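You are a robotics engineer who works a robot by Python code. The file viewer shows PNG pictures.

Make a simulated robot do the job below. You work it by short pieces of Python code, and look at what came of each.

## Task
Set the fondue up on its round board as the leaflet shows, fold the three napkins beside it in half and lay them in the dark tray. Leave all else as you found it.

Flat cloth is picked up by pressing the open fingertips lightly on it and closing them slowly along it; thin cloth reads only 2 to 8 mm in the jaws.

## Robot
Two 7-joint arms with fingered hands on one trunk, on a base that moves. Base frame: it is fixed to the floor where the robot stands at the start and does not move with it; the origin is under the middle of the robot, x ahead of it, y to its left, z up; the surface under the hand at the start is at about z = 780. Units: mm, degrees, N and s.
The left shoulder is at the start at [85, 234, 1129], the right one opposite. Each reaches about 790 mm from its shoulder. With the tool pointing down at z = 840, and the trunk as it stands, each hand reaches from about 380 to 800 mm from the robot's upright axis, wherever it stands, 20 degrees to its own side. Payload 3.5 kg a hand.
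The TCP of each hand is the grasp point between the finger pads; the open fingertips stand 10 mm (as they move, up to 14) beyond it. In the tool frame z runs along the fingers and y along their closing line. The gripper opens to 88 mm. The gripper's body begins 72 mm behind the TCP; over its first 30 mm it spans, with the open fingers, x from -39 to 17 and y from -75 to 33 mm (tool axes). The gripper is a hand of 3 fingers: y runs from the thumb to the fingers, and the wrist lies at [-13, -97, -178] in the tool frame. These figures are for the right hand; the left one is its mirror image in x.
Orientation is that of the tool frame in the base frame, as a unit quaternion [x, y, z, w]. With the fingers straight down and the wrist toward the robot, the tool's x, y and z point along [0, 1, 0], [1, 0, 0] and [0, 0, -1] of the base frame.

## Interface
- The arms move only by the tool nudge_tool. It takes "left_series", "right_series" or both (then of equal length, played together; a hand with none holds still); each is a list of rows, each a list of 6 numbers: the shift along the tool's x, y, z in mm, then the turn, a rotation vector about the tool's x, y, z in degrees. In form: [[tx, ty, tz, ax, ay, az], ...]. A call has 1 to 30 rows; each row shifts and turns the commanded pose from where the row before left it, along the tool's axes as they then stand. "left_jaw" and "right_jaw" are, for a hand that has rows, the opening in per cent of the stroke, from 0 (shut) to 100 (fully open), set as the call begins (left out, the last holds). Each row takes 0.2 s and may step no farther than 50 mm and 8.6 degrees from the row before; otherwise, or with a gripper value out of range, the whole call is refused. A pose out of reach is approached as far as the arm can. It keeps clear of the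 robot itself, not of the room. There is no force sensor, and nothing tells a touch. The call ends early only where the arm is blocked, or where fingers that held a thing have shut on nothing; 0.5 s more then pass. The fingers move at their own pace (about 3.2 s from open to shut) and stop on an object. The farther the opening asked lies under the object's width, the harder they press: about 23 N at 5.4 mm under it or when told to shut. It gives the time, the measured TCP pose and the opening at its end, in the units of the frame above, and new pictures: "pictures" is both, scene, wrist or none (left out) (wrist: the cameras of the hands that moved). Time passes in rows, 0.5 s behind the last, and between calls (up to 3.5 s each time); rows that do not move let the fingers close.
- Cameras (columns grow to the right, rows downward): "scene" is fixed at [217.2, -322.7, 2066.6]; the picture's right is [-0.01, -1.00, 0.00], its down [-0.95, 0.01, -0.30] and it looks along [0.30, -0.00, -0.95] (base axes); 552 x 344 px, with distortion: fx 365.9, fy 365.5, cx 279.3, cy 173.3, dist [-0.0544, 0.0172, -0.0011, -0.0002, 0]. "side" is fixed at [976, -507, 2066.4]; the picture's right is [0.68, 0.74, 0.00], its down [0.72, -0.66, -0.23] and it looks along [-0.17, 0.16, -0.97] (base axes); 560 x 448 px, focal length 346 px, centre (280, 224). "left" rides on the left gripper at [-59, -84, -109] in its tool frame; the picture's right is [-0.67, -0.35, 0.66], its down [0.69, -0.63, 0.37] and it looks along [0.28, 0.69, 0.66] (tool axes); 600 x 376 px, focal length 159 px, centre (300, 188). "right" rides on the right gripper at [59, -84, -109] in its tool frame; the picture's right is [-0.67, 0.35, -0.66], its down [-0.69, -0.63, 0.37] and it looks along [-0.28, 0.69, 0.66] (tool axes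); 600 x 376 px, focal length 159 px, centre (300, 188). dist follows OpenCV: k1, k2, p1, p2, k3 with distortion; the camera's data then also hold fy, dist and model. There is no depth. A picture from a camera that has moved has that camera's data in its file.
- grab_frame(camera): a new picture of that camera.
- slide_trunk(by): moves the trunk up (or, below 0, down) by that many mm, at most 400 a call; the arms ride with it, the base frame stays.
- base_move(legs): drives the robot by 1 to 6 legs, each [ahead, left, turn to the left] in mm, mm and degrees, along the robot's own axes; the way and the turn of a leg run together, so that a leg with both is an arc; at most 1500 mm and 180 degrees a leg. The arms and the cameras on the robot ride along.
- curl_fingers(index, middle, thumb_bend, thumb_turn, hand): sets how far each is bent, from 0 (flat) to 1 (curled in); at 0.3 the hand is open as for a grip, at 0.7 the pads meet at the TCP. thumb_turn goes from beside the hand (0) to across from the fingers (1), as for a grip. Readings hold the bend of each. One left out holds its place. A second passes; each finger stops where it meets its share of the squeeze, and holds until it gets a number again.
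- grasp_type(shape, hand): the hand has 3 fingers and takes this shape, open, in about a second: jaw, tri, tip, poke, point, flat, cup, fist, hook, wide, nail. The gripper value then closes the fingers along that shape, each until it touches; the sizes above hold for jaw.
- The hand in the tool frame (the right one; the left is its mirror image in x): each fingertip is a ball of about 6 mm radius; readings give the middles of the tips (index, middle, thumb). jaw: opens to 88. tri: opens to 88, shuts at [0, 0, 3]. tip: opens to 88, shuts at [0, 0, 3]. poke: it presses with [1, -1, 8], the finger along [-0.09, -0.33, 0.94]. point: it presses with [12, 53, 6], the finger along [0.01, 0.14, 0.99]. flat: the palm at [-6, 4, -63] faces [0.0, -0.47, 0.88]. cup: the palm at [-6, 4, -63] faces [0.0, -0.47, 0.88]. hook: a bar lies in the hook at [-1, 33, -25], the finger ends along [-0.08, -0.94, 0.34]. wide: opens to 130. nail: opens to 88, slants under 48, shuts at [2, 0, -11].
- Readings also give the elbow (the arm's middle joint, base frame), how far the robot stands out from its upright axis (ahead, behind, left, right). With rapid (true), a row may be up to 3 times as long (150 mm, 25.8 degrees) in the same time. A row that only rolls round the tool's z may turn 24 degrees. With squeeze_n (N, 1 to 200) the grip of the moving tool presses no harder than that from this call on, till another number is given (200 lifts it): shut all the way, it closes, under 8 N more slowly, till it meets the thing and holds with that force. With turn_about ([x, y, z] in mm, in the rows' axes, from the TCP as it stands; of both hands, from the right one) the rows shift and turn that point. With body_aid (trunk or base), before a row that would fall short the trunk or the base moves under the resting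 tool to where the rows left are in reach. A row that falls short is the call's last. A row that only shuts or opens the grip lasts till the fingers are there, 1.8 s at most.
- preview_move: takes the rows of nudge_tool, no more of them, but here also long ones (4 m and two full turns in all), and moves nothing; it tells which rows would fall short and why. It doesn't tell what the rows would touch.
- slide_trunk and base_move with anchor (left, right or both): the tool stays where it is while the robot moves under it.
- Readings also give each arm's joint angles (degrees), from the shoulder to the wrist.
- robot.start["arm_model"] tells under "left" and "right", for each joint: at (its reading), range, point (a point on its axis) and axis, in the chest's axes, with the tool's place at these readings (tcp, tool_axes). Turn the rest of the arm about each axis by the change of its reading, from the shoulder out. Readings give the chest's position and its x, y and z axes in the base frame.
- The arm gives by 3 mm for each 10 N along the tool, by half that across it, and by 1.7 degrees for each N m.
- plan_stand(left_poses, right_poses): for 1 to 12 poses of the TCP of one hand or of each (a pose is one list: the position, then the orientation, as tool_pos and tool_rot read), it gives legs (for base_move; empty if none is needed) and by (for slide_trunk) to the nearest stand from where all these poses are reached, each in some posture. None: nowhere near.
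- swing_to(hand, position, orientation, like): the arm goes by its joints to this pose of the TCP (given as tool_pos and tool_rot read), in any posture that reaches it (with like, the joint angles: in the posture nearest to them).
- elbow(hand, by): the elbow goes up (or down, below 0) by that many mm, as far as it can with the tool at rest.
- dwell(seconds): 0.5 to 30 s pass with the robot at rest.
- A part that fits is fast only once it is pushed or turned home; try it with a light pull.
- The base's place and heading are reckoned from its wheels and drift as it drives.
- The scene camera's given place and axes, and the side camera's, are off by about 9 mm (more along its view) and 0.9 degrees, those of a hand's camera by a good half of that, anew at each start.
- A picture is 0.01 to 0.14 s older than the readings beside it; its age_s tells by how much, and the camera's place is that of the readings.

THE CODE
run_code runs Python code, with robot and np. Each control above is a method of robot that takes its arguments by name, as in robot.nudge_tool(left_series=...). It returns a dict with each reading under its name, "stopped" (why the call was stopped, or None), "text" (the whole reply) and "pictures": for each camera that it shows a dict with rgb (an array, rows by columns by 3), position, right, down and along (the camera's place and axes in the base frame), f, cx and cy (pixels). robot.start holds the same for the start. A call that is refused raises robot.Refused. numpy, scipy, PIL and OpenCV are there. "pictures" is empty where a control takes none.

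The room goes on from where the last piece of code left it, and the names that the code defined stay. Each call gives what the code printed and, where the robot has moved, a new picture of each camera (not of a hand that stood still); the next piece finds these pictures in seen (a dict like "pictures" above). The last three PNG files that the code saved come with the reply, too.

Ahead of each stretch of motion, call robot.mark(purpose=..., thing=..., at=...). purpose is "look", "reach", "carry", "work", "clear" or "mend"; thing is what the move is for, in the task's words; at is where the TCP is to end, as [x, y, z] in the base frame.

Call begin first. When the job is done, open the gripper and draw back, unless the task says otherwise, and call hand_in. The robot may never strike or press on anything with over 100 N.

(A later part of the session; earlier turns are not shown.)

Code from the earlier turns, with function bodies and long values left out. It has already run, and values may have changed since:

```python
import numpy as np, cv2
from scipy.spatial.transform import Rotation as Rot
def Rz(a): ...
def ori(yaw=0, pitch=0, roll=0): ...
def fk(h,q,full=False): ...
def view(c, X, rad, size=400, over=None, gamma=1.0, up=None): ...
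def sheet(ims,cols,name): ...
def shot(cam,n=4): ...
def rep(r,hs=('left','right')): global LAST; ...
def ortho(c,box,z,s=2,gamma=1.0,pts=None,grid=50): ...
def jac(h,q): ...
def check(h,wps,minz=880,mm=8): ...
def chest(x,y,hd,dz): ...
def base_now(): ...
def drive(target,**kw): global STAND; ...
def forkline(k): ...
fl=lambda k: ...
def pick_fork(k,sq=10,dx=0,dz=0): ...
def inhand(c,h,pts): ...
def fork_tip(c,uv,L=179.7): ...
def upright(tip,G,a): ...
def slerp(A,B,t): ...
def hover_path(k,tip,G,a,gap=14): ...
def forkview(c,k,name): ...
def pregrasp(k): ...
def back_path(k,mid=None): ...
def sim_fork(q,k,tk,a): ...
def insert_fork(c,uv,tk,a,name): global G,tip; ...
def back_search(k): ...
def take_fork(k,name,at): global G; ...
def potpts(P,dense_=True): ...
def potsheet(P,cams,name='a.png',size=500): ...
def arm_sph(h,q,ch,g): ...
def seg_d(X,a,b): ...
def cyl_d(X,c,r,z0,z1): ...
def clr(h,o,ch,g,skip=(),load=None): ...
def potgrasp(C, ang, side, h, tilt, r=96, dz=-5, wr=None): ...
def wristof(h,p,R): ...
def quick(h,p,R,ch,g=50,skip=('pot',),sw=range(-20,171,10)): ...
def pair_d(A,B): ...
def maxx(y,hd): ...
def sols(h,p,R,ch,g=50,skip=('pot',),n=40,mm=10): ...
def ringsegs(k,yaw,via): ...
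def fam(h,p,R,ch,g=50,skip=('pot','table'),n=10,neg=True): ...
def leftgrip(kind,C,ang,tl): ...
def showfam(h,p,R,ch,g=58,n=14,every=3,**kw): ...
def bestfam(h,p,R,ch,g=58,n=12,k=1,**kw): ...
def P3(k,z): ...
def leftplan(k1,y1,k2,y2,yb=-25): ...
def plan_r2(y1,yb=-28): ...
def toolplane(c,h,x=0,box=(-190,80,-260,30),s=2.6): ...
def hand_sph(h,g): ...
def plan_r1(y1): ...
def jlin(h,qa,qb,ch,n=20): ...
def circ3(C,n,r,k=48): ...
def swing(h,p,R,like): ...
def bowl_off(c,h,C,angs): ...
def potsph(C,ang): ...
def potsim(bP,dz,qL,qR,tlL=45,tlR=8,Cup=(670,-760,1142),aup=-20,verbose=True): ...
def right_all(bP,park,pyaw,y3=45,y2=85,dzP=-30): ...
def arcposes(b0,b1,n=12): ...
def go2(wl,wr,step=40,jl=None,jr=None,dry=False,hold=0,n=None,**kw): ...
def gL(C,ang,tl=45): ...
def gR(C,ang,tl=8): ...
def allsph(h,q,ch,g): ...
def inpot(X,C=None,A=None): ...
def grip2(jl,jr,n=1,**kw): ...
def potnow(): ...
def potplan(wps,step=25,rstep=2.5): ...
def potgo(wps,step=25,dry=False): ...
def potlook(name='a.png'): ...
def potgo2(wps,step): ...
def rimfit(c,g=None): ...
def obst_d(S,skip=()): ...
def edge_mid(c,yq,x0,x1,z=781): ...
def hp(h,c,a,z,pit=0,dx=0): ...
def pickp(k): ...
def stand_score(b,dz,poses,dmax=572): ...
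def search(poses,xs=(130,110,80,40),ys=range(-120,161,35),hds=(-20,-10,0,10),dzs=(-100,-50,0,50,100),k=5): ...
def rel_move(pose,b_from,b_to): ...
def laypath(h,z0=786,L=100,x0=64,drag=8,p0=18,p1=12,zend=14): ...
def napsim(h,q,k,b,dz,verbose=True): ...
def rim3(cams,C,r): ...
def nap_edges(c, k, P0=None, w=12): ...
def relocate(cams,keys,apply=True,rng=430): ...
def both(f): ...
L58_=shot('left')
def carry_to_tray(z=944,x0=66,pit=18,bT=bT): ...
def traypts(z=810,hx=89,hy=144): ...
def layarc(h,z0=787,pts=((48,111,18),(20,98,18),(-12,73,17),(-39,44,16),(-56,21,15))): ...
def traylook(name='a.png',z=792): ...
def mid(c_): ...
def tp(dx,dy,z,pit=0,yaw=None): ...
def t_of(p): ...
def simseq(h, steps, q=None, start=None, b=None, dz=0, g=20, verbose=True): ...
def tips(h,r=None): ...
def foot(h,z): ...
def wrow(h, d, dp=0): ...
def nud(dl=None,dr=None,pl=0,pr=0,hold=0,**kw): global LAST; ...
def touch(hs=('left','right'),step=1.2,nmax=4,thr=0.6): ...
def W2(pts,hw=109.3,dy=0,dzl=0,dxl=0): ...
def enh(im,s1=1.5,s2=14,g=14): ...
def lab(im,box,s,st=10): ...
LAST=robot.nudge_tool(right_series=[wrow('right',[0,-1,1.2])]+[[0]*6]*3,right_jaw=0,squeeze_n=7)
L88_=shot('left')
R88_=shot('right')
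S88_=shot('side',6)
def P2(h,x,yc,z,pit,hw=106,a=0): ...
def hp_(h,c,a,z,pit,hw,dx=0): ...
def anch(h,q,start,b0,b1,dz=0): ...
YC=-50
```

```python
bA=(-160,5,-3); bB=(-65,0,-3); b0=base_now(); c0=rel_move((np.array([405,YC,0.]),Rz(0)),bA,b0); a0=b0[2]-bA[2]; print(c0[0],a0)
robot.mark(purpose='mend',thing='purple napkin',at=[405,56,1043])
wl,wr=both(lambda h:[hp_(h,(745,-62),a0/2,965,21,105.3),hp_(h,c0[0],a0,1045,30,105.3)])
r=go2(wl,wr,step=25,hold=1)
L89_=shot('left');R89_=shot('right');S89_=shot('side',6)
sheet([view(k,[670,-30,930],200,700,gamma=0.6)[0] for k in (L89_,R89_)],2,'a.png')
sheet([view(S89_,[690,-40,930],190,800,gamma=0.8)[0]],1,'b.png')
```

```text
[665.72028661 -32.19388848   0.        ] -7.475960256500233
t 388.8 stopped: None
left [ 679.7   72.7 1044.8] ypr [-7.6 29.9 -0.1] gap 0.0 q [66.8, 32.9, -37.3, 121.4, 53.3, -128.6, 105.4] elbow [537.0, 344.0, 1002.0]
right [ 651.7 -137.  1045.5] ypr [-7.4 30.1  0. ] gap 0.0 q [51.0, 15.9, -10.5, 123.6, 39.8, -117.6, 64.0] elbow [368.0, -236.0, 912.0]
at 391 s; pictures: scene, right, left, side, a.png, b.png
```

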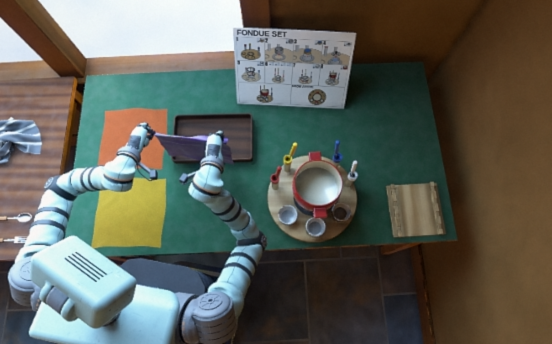

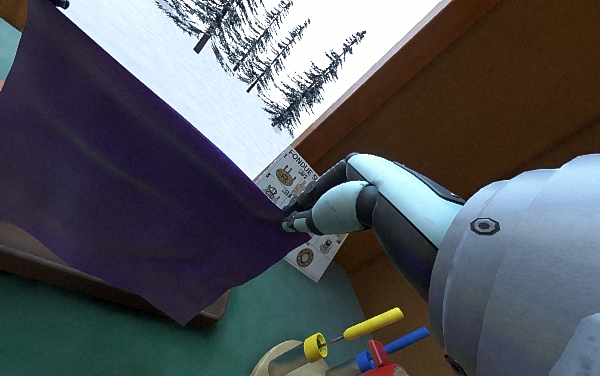

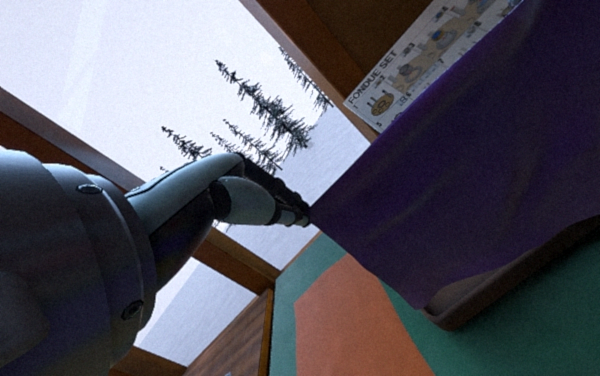

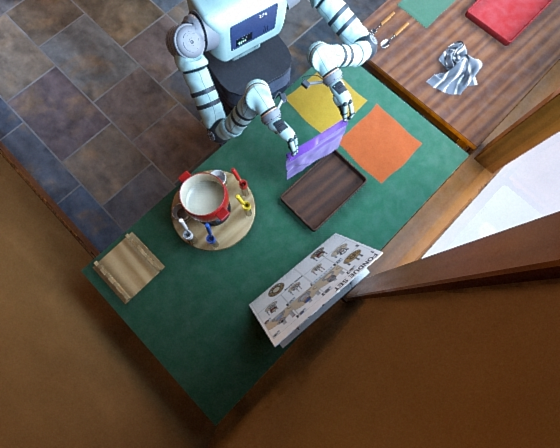

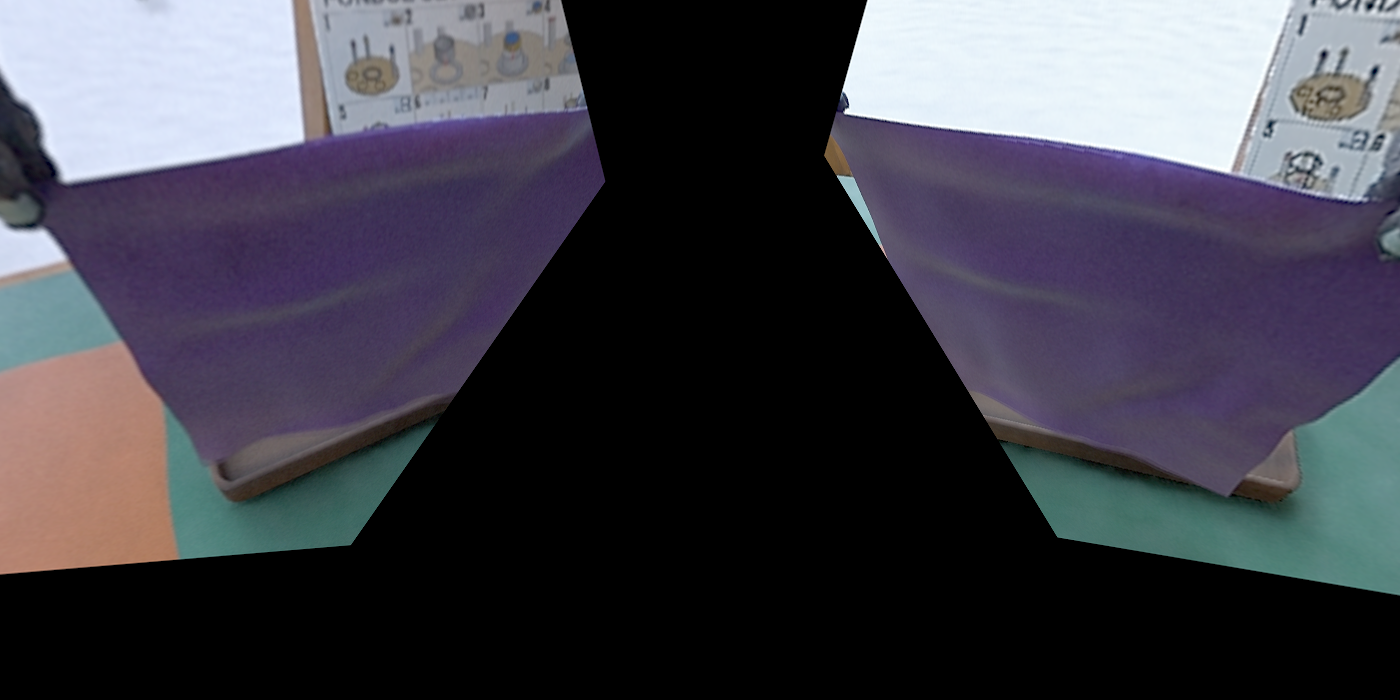

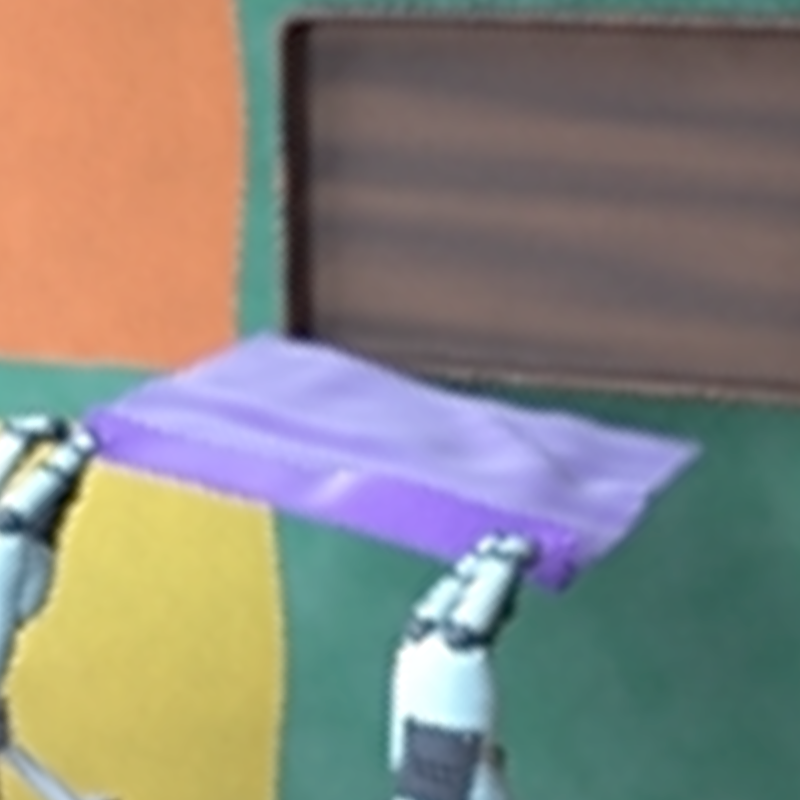

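```python
r=drive(bA)
L90_=shot('left');R90_=shot('right')
print(relocate([L90_,R90_],['yellow','orange'],apply=False))
S90_=shot('side',6);C90_=shot('scene',6)
sheet([view(k,[420,-50,900],230,700,gamma=0.6)[0] for k in (L90_,R90_)],2,'a.png')
```

```text
t 393.2 stopped: None
left [ 401.3   56.5 1044.9] ypr [-0.6 30.  -0.1] gap 0.0 q [66.8, 32.8, -37.2, 121.4, 53.4, -128.8, 105.4] elbow [224.0, 313.0, 1002.0]
right [ 399.2 -154.9 1045.2] ypr [-0.4 30.1  0.1] gap 0.0 q [51.0, 15.9, -10.5, 123.7, 39.8, -117.7, 64.0] elbow [128.0, -283.0, 912.0]
base [-147.9, 16.4, -4.4] [-163.4    8.6   -3. ]
shift [-0.67 -2.32  0.26  0.42] 34 res 0.25
   left 34 [-0. -0.  0.]
[-0.67084119 -2.31993576  0.25955786  0.4176246 ]
at 395 s; pictures: scene, right, left, side, a.png
```

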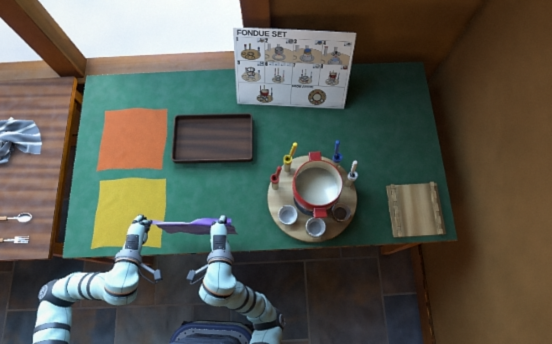

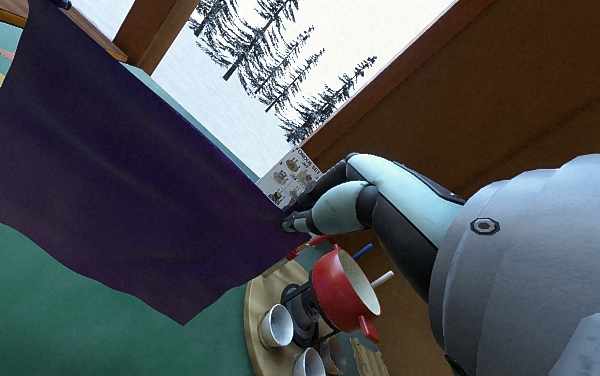

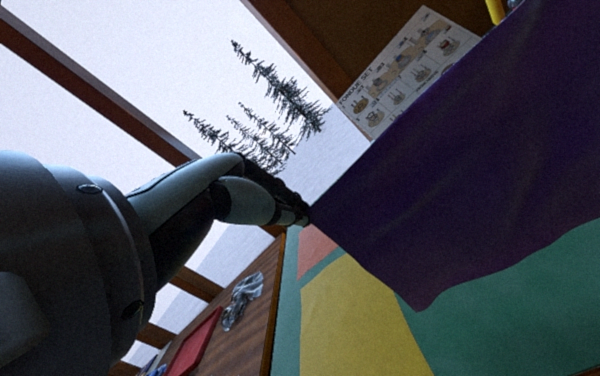

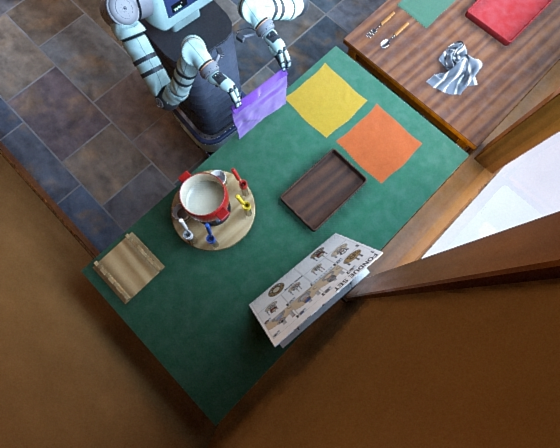

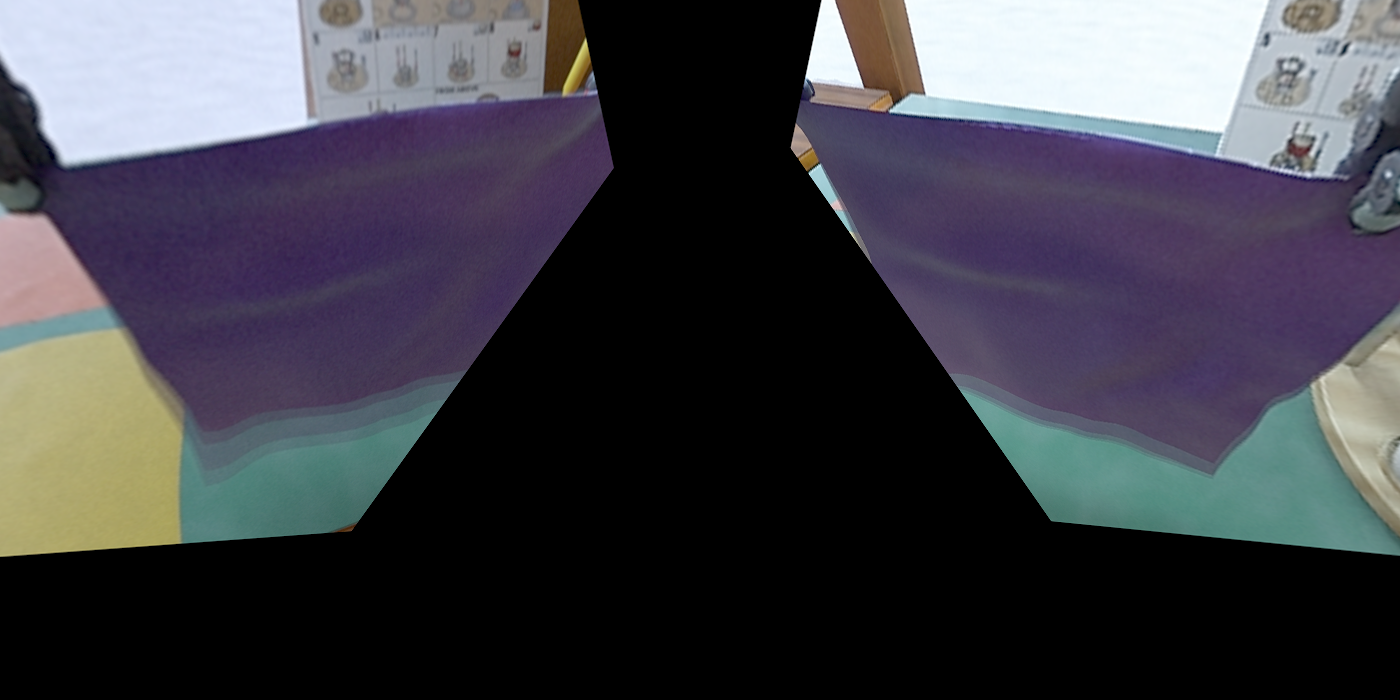

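```python
relocate([L90_,R90_],['yellow','orange'],apply=True)
YC=-48; hw=105.5
wl,wr=both(lambda h:[P2(h,386,YC,1003,27,hw)+(8,),P2(h,424,YC,983,21,hw)+(15,),P2(h,520,YC,890,11,hw)])
print(check('left',wl),check('right',wr))
r=go2(wl,wr,step=20)
r=drive(bB,anchor='both')
L91_=shot('left');R91_=shot('right');S91_=shot('side',6);C91_=shot('scene',6)
sheet([ortho(k,(340,700,-220,120),781,2.2,0.7,grid=25) for k in (L91_,R91_,C91_,S91_)],2,'a.png')
```

```text
shift [-0.67 -2.32  0.26  0.42] 34 res 0.25
   left 34 [-0. -0.  0.]
model: q [70, 29, -46, 79, 48, -90, 85] elb [231, 289, 1003] | elb min z 977 y 288..315 | marg [100, 52, 101, 22, 110, 32, 63] | min|j6| 89
model: q [58, 18, -17, 78, 38, -87, 51] elb [155, -280, 943] | elb min z 892 y -291..-280 | marg [112, 40, 130, 19, 122, 48, 109] | min|j6| 86
True True
t 398.1 stopped: None
left [519.8  57.3 890. ] ypr [ 0.1 11.   0.2] gap 0.0 q [69.2, 28.6, -45.0, 79.1, 46.9, -88.9, 82.5] elbow [229.0, 286.0, 1001.0]
right [ 519.9 -153.1  890.3] ypr [-0.1 11.  -0.1] gap 0.0 q [58.2, 17.5, -17.0, 78.6, 36.3, -87.8, 52.9] elbow [154.0, -280.0, 943.0]
t 401.2 stopped: None
left [521.3  58.  889.9] ypr [-0.2 11.   0.2] gap 0.0 q [59.0, 34.0, -44.2, 106.5, 51.9, -109.3, 98.4] elbow [302.0, 320.0, 967.0]
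right [ 521.5 -152.8  889.6] ypr [ 0.1 11.2 -0. ] gap 0.0 q [44.2, 15.5, -16.3, 105.7, 38.6, -106.3, 61.4] elbow [197.0, -296.0, 886.0]
base [-51.0, 3.5, -4.9] [-66.9  -3.8  -3.2]
at 401 s; pictures: scene, right, left, side, a.png
```

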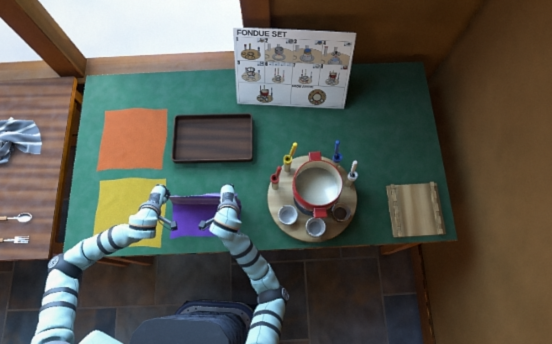

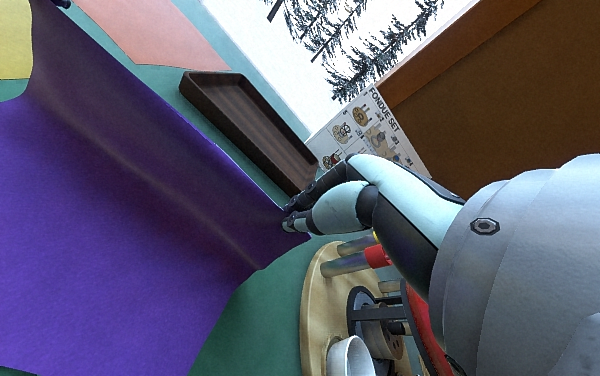

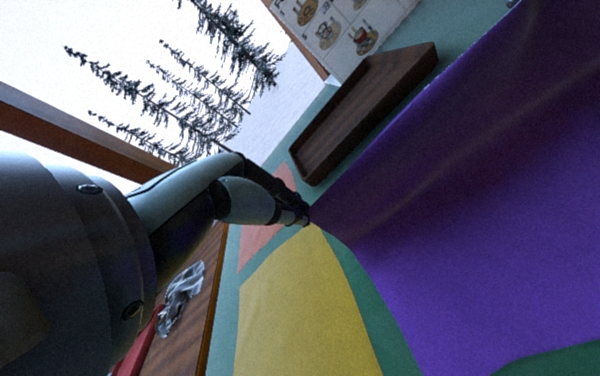

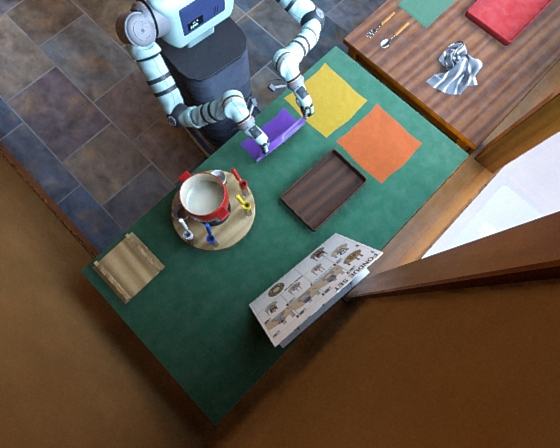

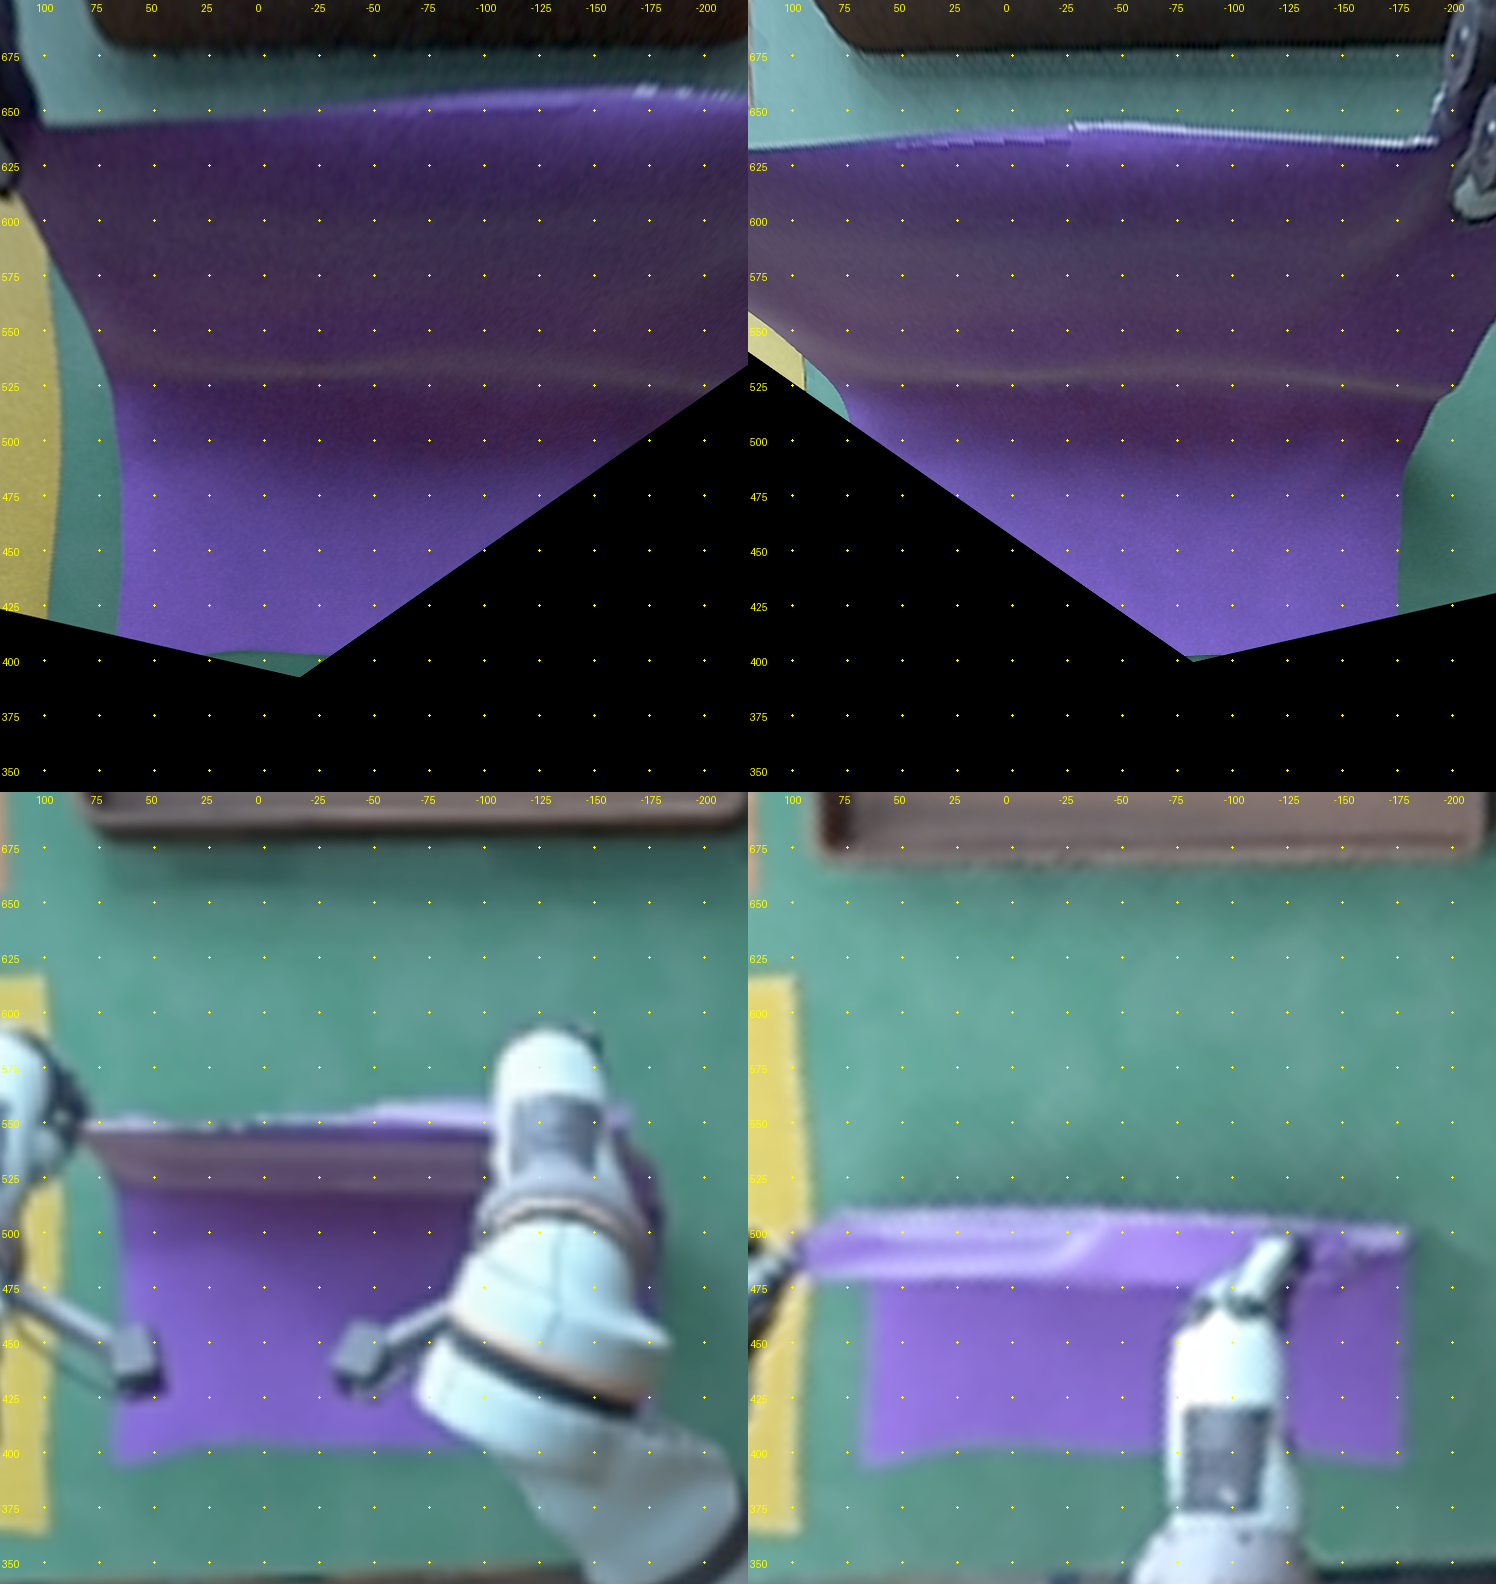

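```python
wl,wr=both(lambda h:[P2(h,580,YC,830,5,hw)+(15,),P2(h,606,YC,806,2,hw)])
r=go2(wl,wr,step=18)
L92_=shot('left');R92_=shot('right');S92_=shot('side',8)
wl,wr=both(lambda h:[P2(h,603,YC,798,1,hw)+(3,),P2(h,596,YC,792,0,hw)+(2,),P2(h,594,YC,788.0,0,hw)])
r=go2(wl,wr,step=5)
L93_=shot('left');R93_=shot('right');S93_=shot('side',8)
print(tips('left').round(1),tips('right').round(1),LAST['left_bend'],LAST['right_bend'])
sheet([view(k,[600,-50,790],130,700,gamma=0.7)[0] for k in (L92_,R92_,L93_,R93_)],2,'a.png')
sheet([ortho(k,(540,680,-210,100),783,3.5,0.8,grid=20) for k in (S92_,S93_)],1,'b.png')
```

```text
t 403.5 stopped: None
left [606.1  57.4 806. ] ypr [-0.   2.   0.1] gap 0.0 q [65.5, 26.3, -47.6, 70.8, 49.0, -82.6, 78.2] elbow [320.0, 270.0, 979.0]
right [ 606.3 -153.3  805.9] ypr [-0.   2.2 -0.2] gap 0.0 q [56.5, 14.7, -19.7, 68.2, 36.2, -83.1, 50.6] elbow [247.0, -278.0, 931.0]
t 404.9 stopped: None
left [594.1  57.  792. ] ypr [-0.   0.2 -0.1] gap 0.0 q [63.9, 26.1, -47.7, 71.4, 49.6, -83.0, 78.5] elbow [316.0, 272.0, 971.0]
right [ 593.7 -153.1  790.6] ypr [-0.   0.2  0.3] gap 0.0 q [54.8, 14.3, -19.5, 68.7, 37.1, -84.0, 50.7] elbow [240.0, -278.0, 923.0]
[[597.5  49.8 787.7]
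 [599.2  65.7 787.8]
 [589.3  57.1 787.9]] [[ 599.1 -147.   786.7]
 [ 597.8 -161.5  785.9]
 [ 586.1 -154.1  786.2]] [0.68, 0.69, 0.32, 1.0] [0.68, 0.7, 0.7, 1.0]
at 405 s; pictures: scene, right, left, side, a.png, b.png
```

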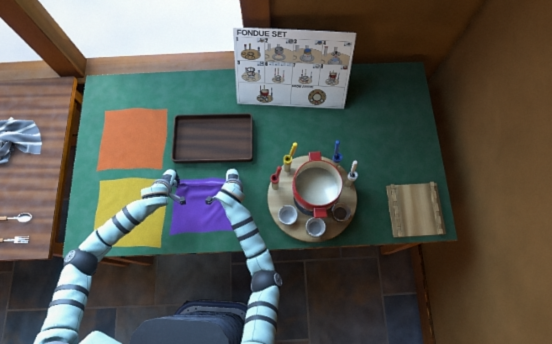

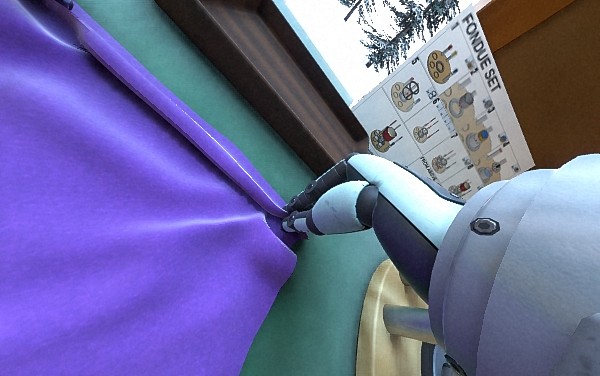

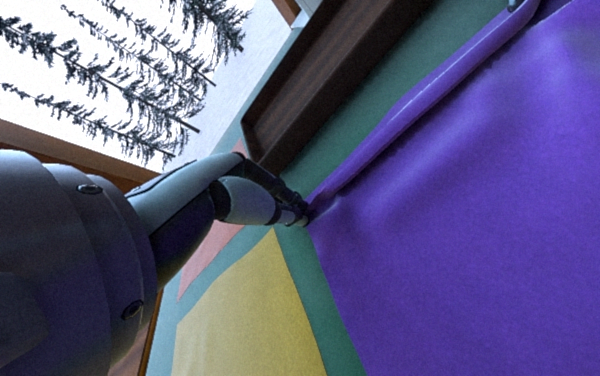

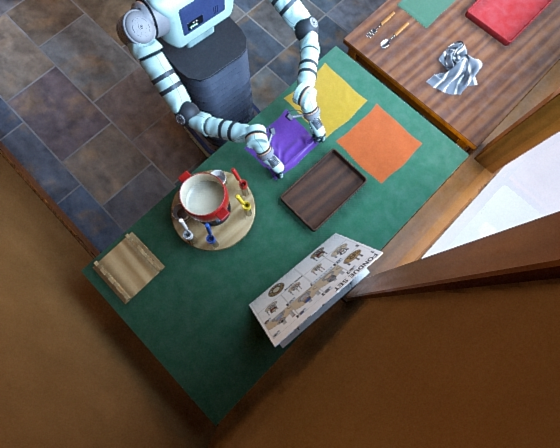

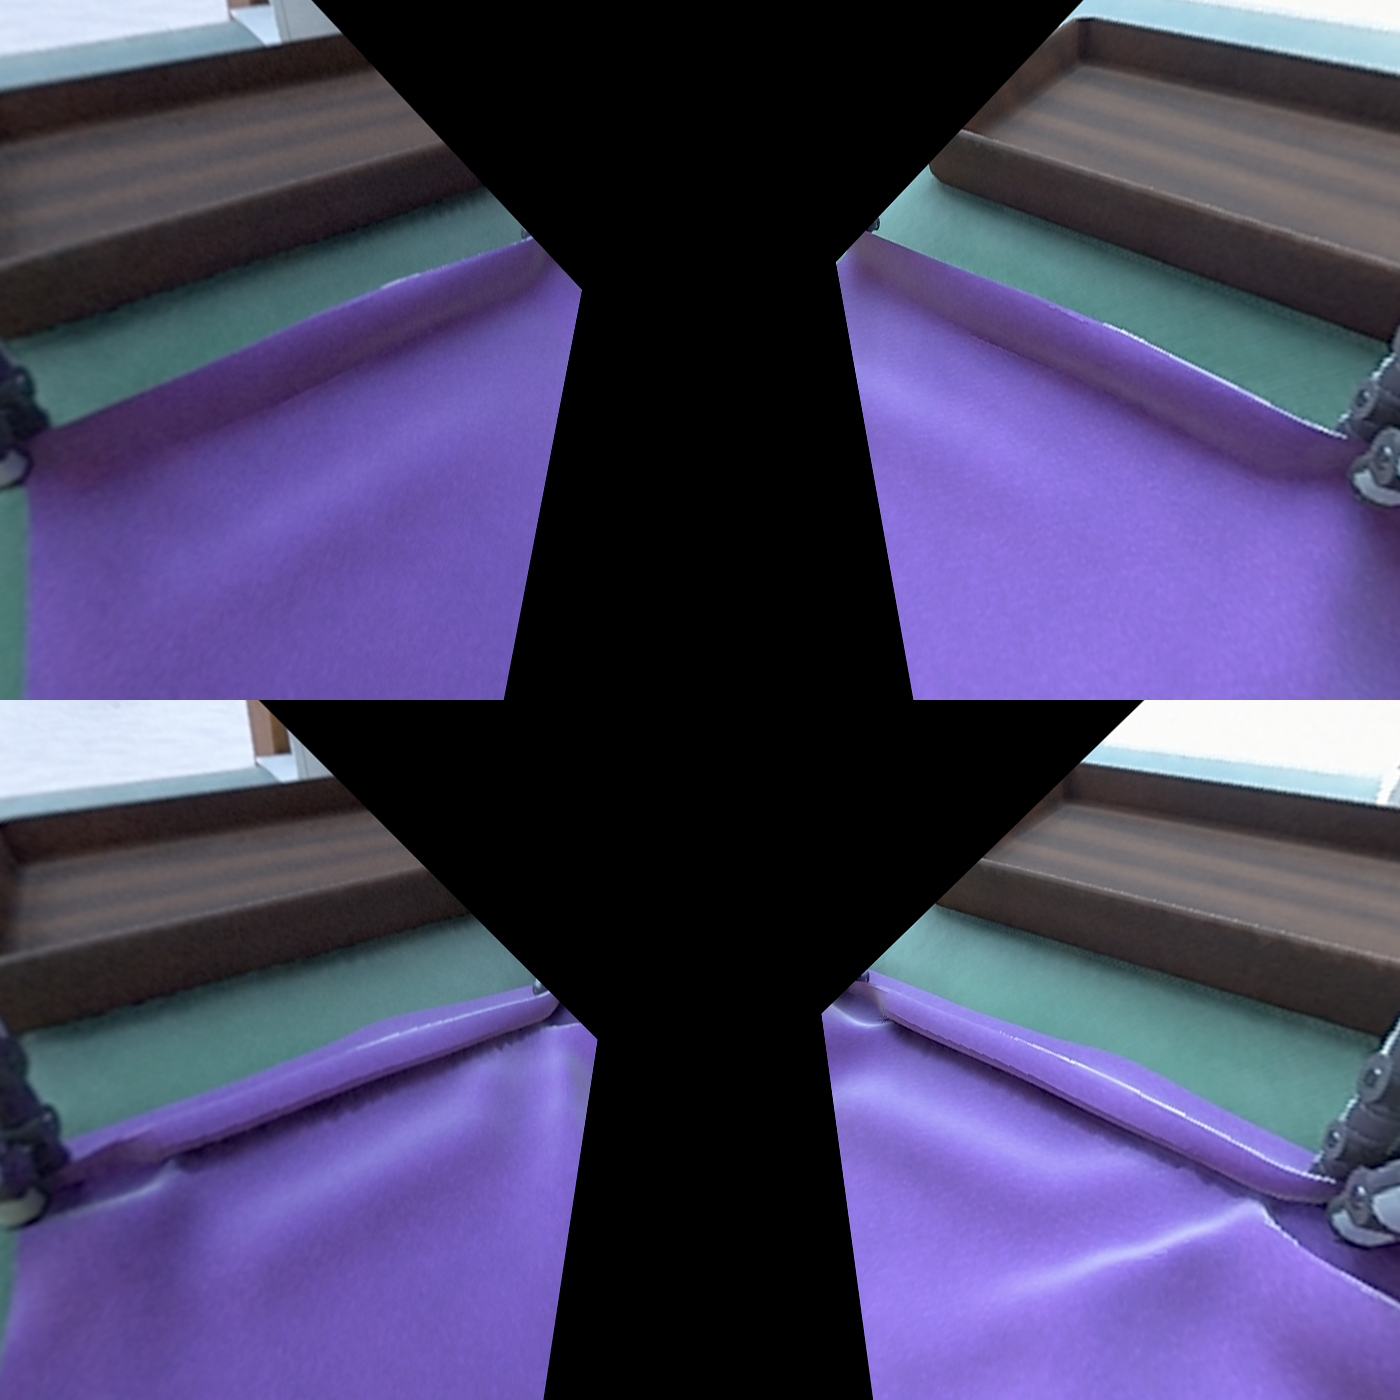

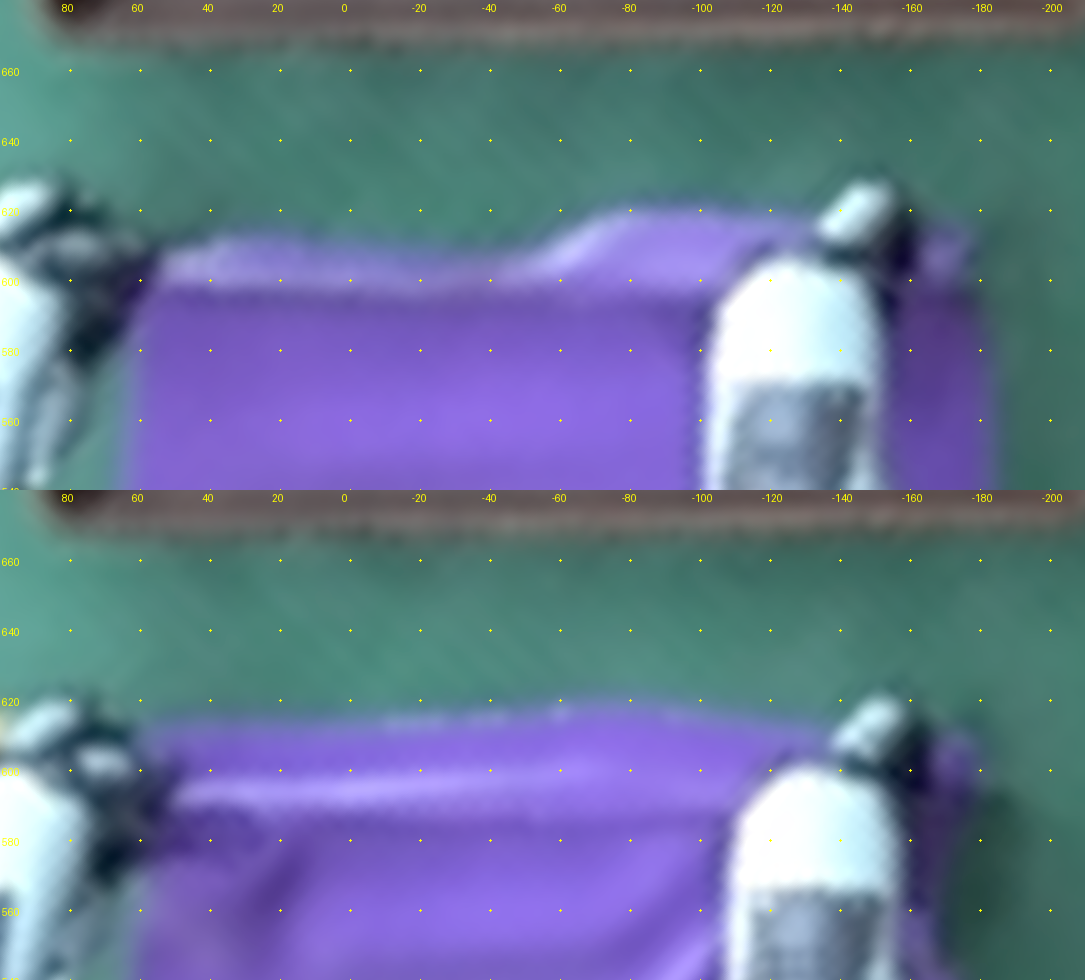

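```python
LAST=robot.nudge_tool(left_series=[wrow('left',[0,0,2.0])],right_series=[wrow('right',[0,0,0.6])]); rep(LAST); print(LAST['left_bend'],LAST['right_bend'])
LAST=robot.curl_fingers(thumb_bend=0.42,hand='right'); print(LAST['right_bend'],LAST['right_fingertips'],LAST['stopped'])
R94_=shot('right');L94_=shot('left')
sheet([view(L94_,[590,30,785],70,700,gamma=0.7)[0],view(R94_,[590,-135,785],70,700,gamma=0.7)[0]],2,'a.png'); print(LAST['left_fingertips'])
```

```text
t 405.3 stopped: None
left [593.6  56.6 792.2] ypr [-0.   0.2 -0.1] gap 0.0 q [63.9, 26.1, -47.7, 71.6, 49.7, -83.3, 78.7] elbow [316.0, 272.0, 971.0]
right [ 593.9 -153.1  790.6] ypr [-0.  -0.   0.3] gap 0.0 q [54.8, 14.3, -19.5, 68.7, 37.1, -84.1, 50.7] elbow [240.0, -278.0, 923.0]
[0.68, 0.69, 0.32, 1.0] [0.68, 0.7, 0.7, 1.0]
[0.71, 0.72, 0.7, 1.0] [[5.2, -2.3, 1.7], [-9.1, 0.1, 2.0], [-1.1, -13.3, 4.1]] None
[[-7.2, 3.4, 4.3], [9.5, 5.8, 4.6], [0.1, -4.8, 4.1]]
at 406 s; pictures: scene, side, a.png
```

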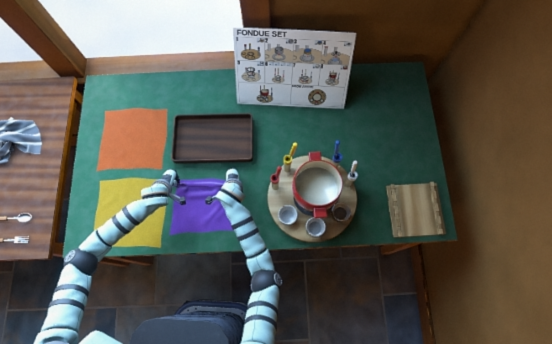

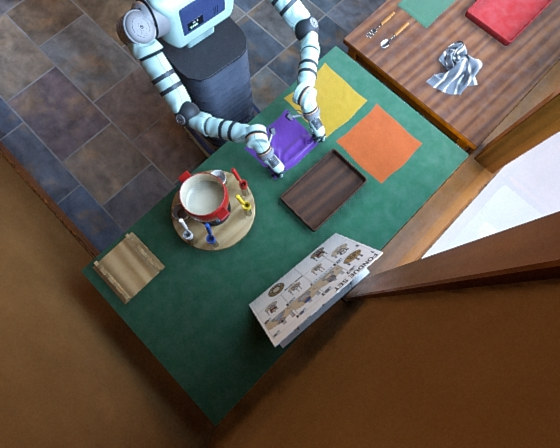

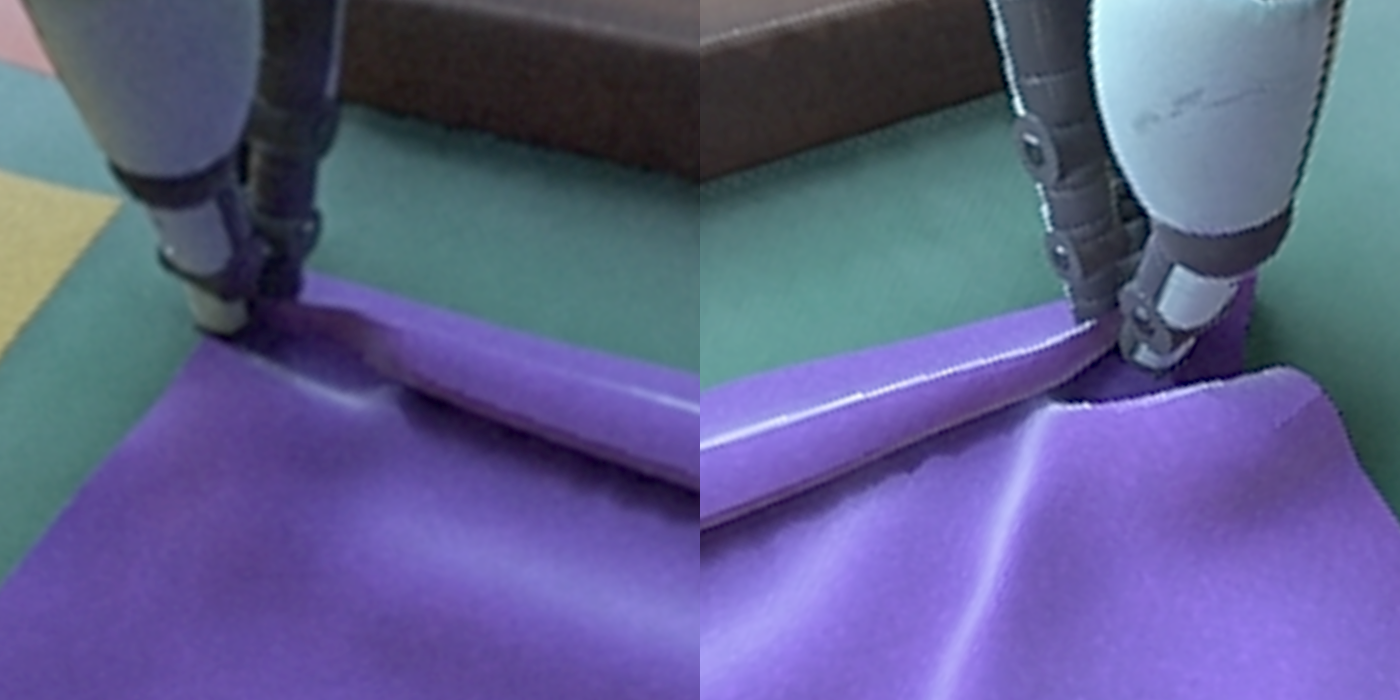

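```python
LAST=robot.nudge_tool(left_series=[wrow('left',[0.3,0,0.9],-4.5)]*2,right_series=[wrow('right',[1.5,0,0.5],-4.5)]*2+[]); rep(LAST); print(LAST['left_bend'],LAST['right_bend'],tips('left').round(1),tips('right').round(1))
R95_=shot('right');L95_=shot('left')
sheet([view(L95_,[590,30,785],70,700,gamma=0.7)[0],view(R95_,[590,-135,785],70,700,gamma=0.7)[0]],2,'a.png')
```

```text
t 407.4 stopped: None
left [594.3  57.3 792.4] ypr [ 0.  -9.  -0.4] gap 0.0 q [67.9, 23.5, -45.2, 62.6, 60.2, -87.6, 72.9] elbow [326.0, 252.0, 985.0]
right [ 596.9 -153.7  790.2] ypr [-0.2 -9.3  0.4] gap 10.7 q [61.8, 12.5, -16.8, 57.3, 43.8, -90.4, 48.8] elbow [264.0, -262.0, 951.0]
[0.68, 0.68, 0.32, 1.0] [0.73, 0.72, 0.7, 1.0] [[597.   50.1 787.7]
 [599.3  66.8 786.9]
 [588.9  57.4 789.1]] [[ 591.8 -149.8  790.4]
 [ 595.6 -161.8  788.9]
 [ 567.8 -157.9  791. ]]
at 408 s; pictures: scene, right, left, side, a.png
```

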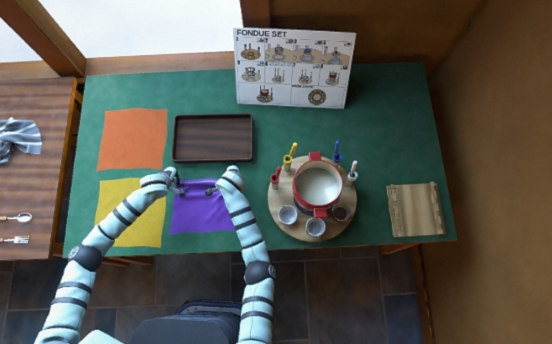

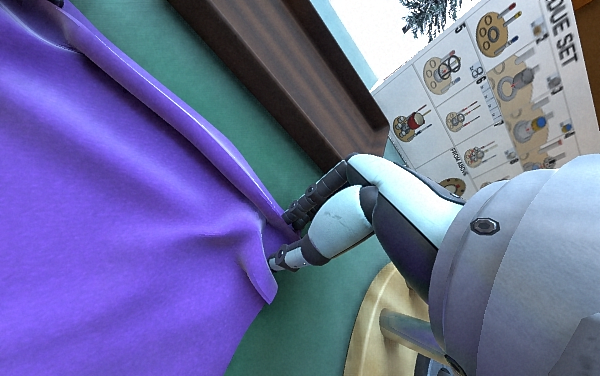

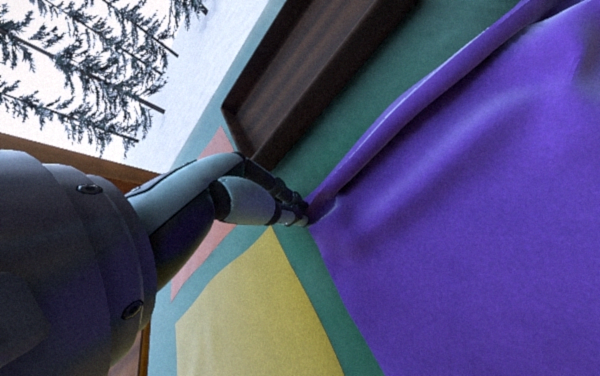

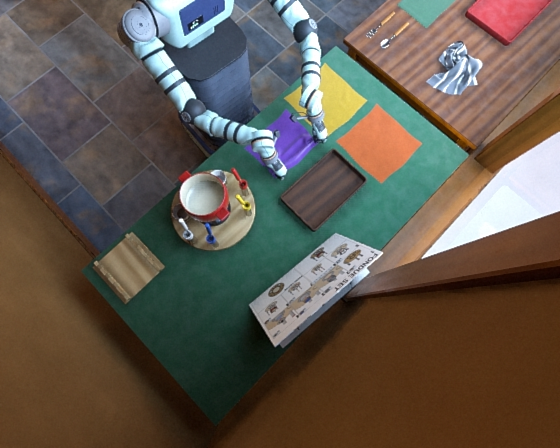

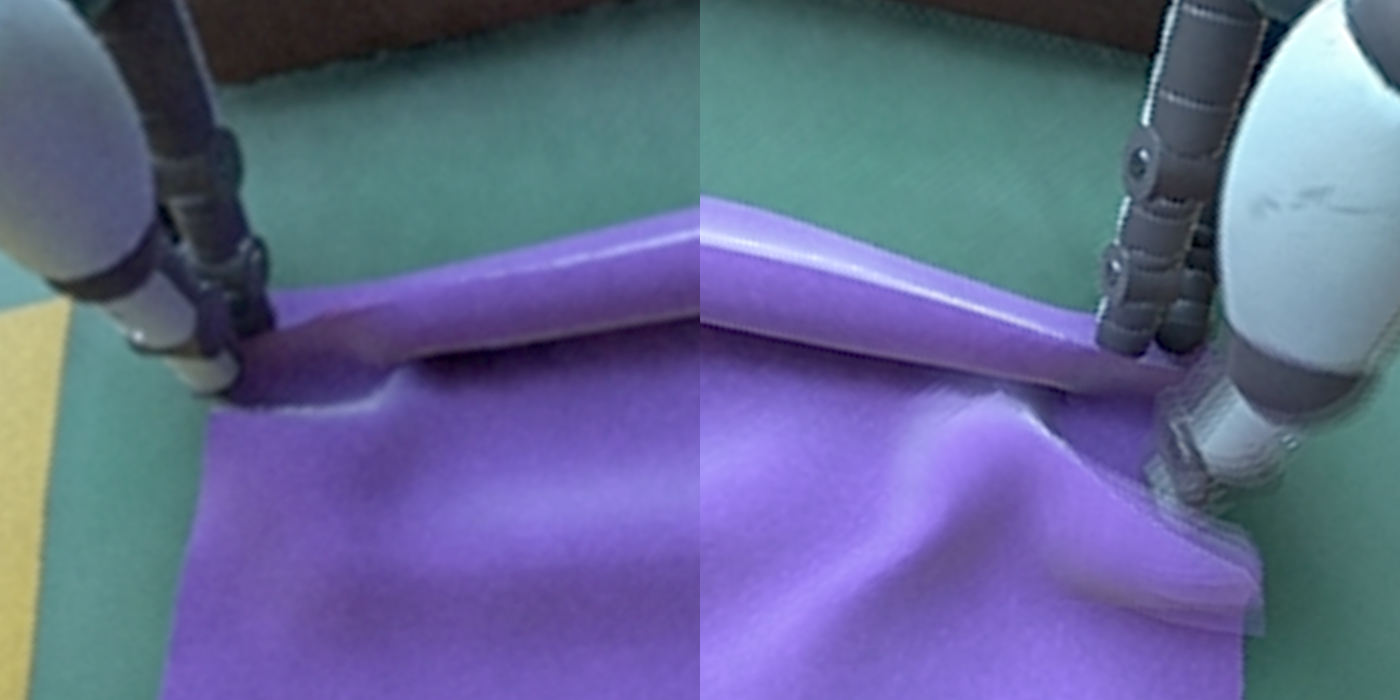

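```python
LAST=robot.curl_fingers(index=0.68,middle=0.68,thumb_bend=0.15,hand='left'); rep(LAST); print(LAST['left_bend'],LAST['right_bend'],tips('left').round(1),tips('right').round(1),LAST['left_fingertips'],LAST['right_fingertips'])
R96_=shot('right');L96_=shot('left');S96_=shot('side',6)
sheet([view(L96_,[590,30,785],70,700,gamma=0.7)[0],view(R96_,[590,-135,785],70,700,gamma=0.7)[0]],2,'a.png')
sheet([ortho(k,(520,660,-210,100),783,3.5,0.8,grid=20,pts=np.r_[tips('left'),tips('right')]) for k in (L96_,R96_,S96_)],1,'b.png')
```

```text
t 409.3 stopped: None
left [594.3  56.7 792.4] ypr [-0.  -9.  -0.2] gap 24.4 q [67.9, 23.4, -45.3, 62.3, 60.2, -87.4, 72.7] elbow [326.0, 252.0, 986.0]
right [ 596.9 -153.6  790.3] ypr [-0.1 -9.2  0.3] gap 21.2 q [61.8, 12.5, -16.8, 57.3, 43.7, -90.3, 48.8] elbow [264.0, -262.0, 951.0]
[0.65, 0.66, 0.32, 1.0] [0.73, 0.72, 0.42, 1.0] [[599.6  51.8 786. ]
 [603.9  65.5 787.1]
 [561.5  62.4 792.2]] [[ 591.8 -149.8  790.4]
 [ 595.6 -161.7  789.1]
 [ 556.4 -158.3  793.3]] [[-4.9, 6.2, 5.5], [8.8, 10.3, 3.7], [5.6, -32.4, 5.3]] [[3.8, -5.1, 0.7], [-8.1, -1.1, 1.4], [-4.8, -40.5, 3.5]]
at 409 s; pictures: scene, left, side, a.png, b.png
```

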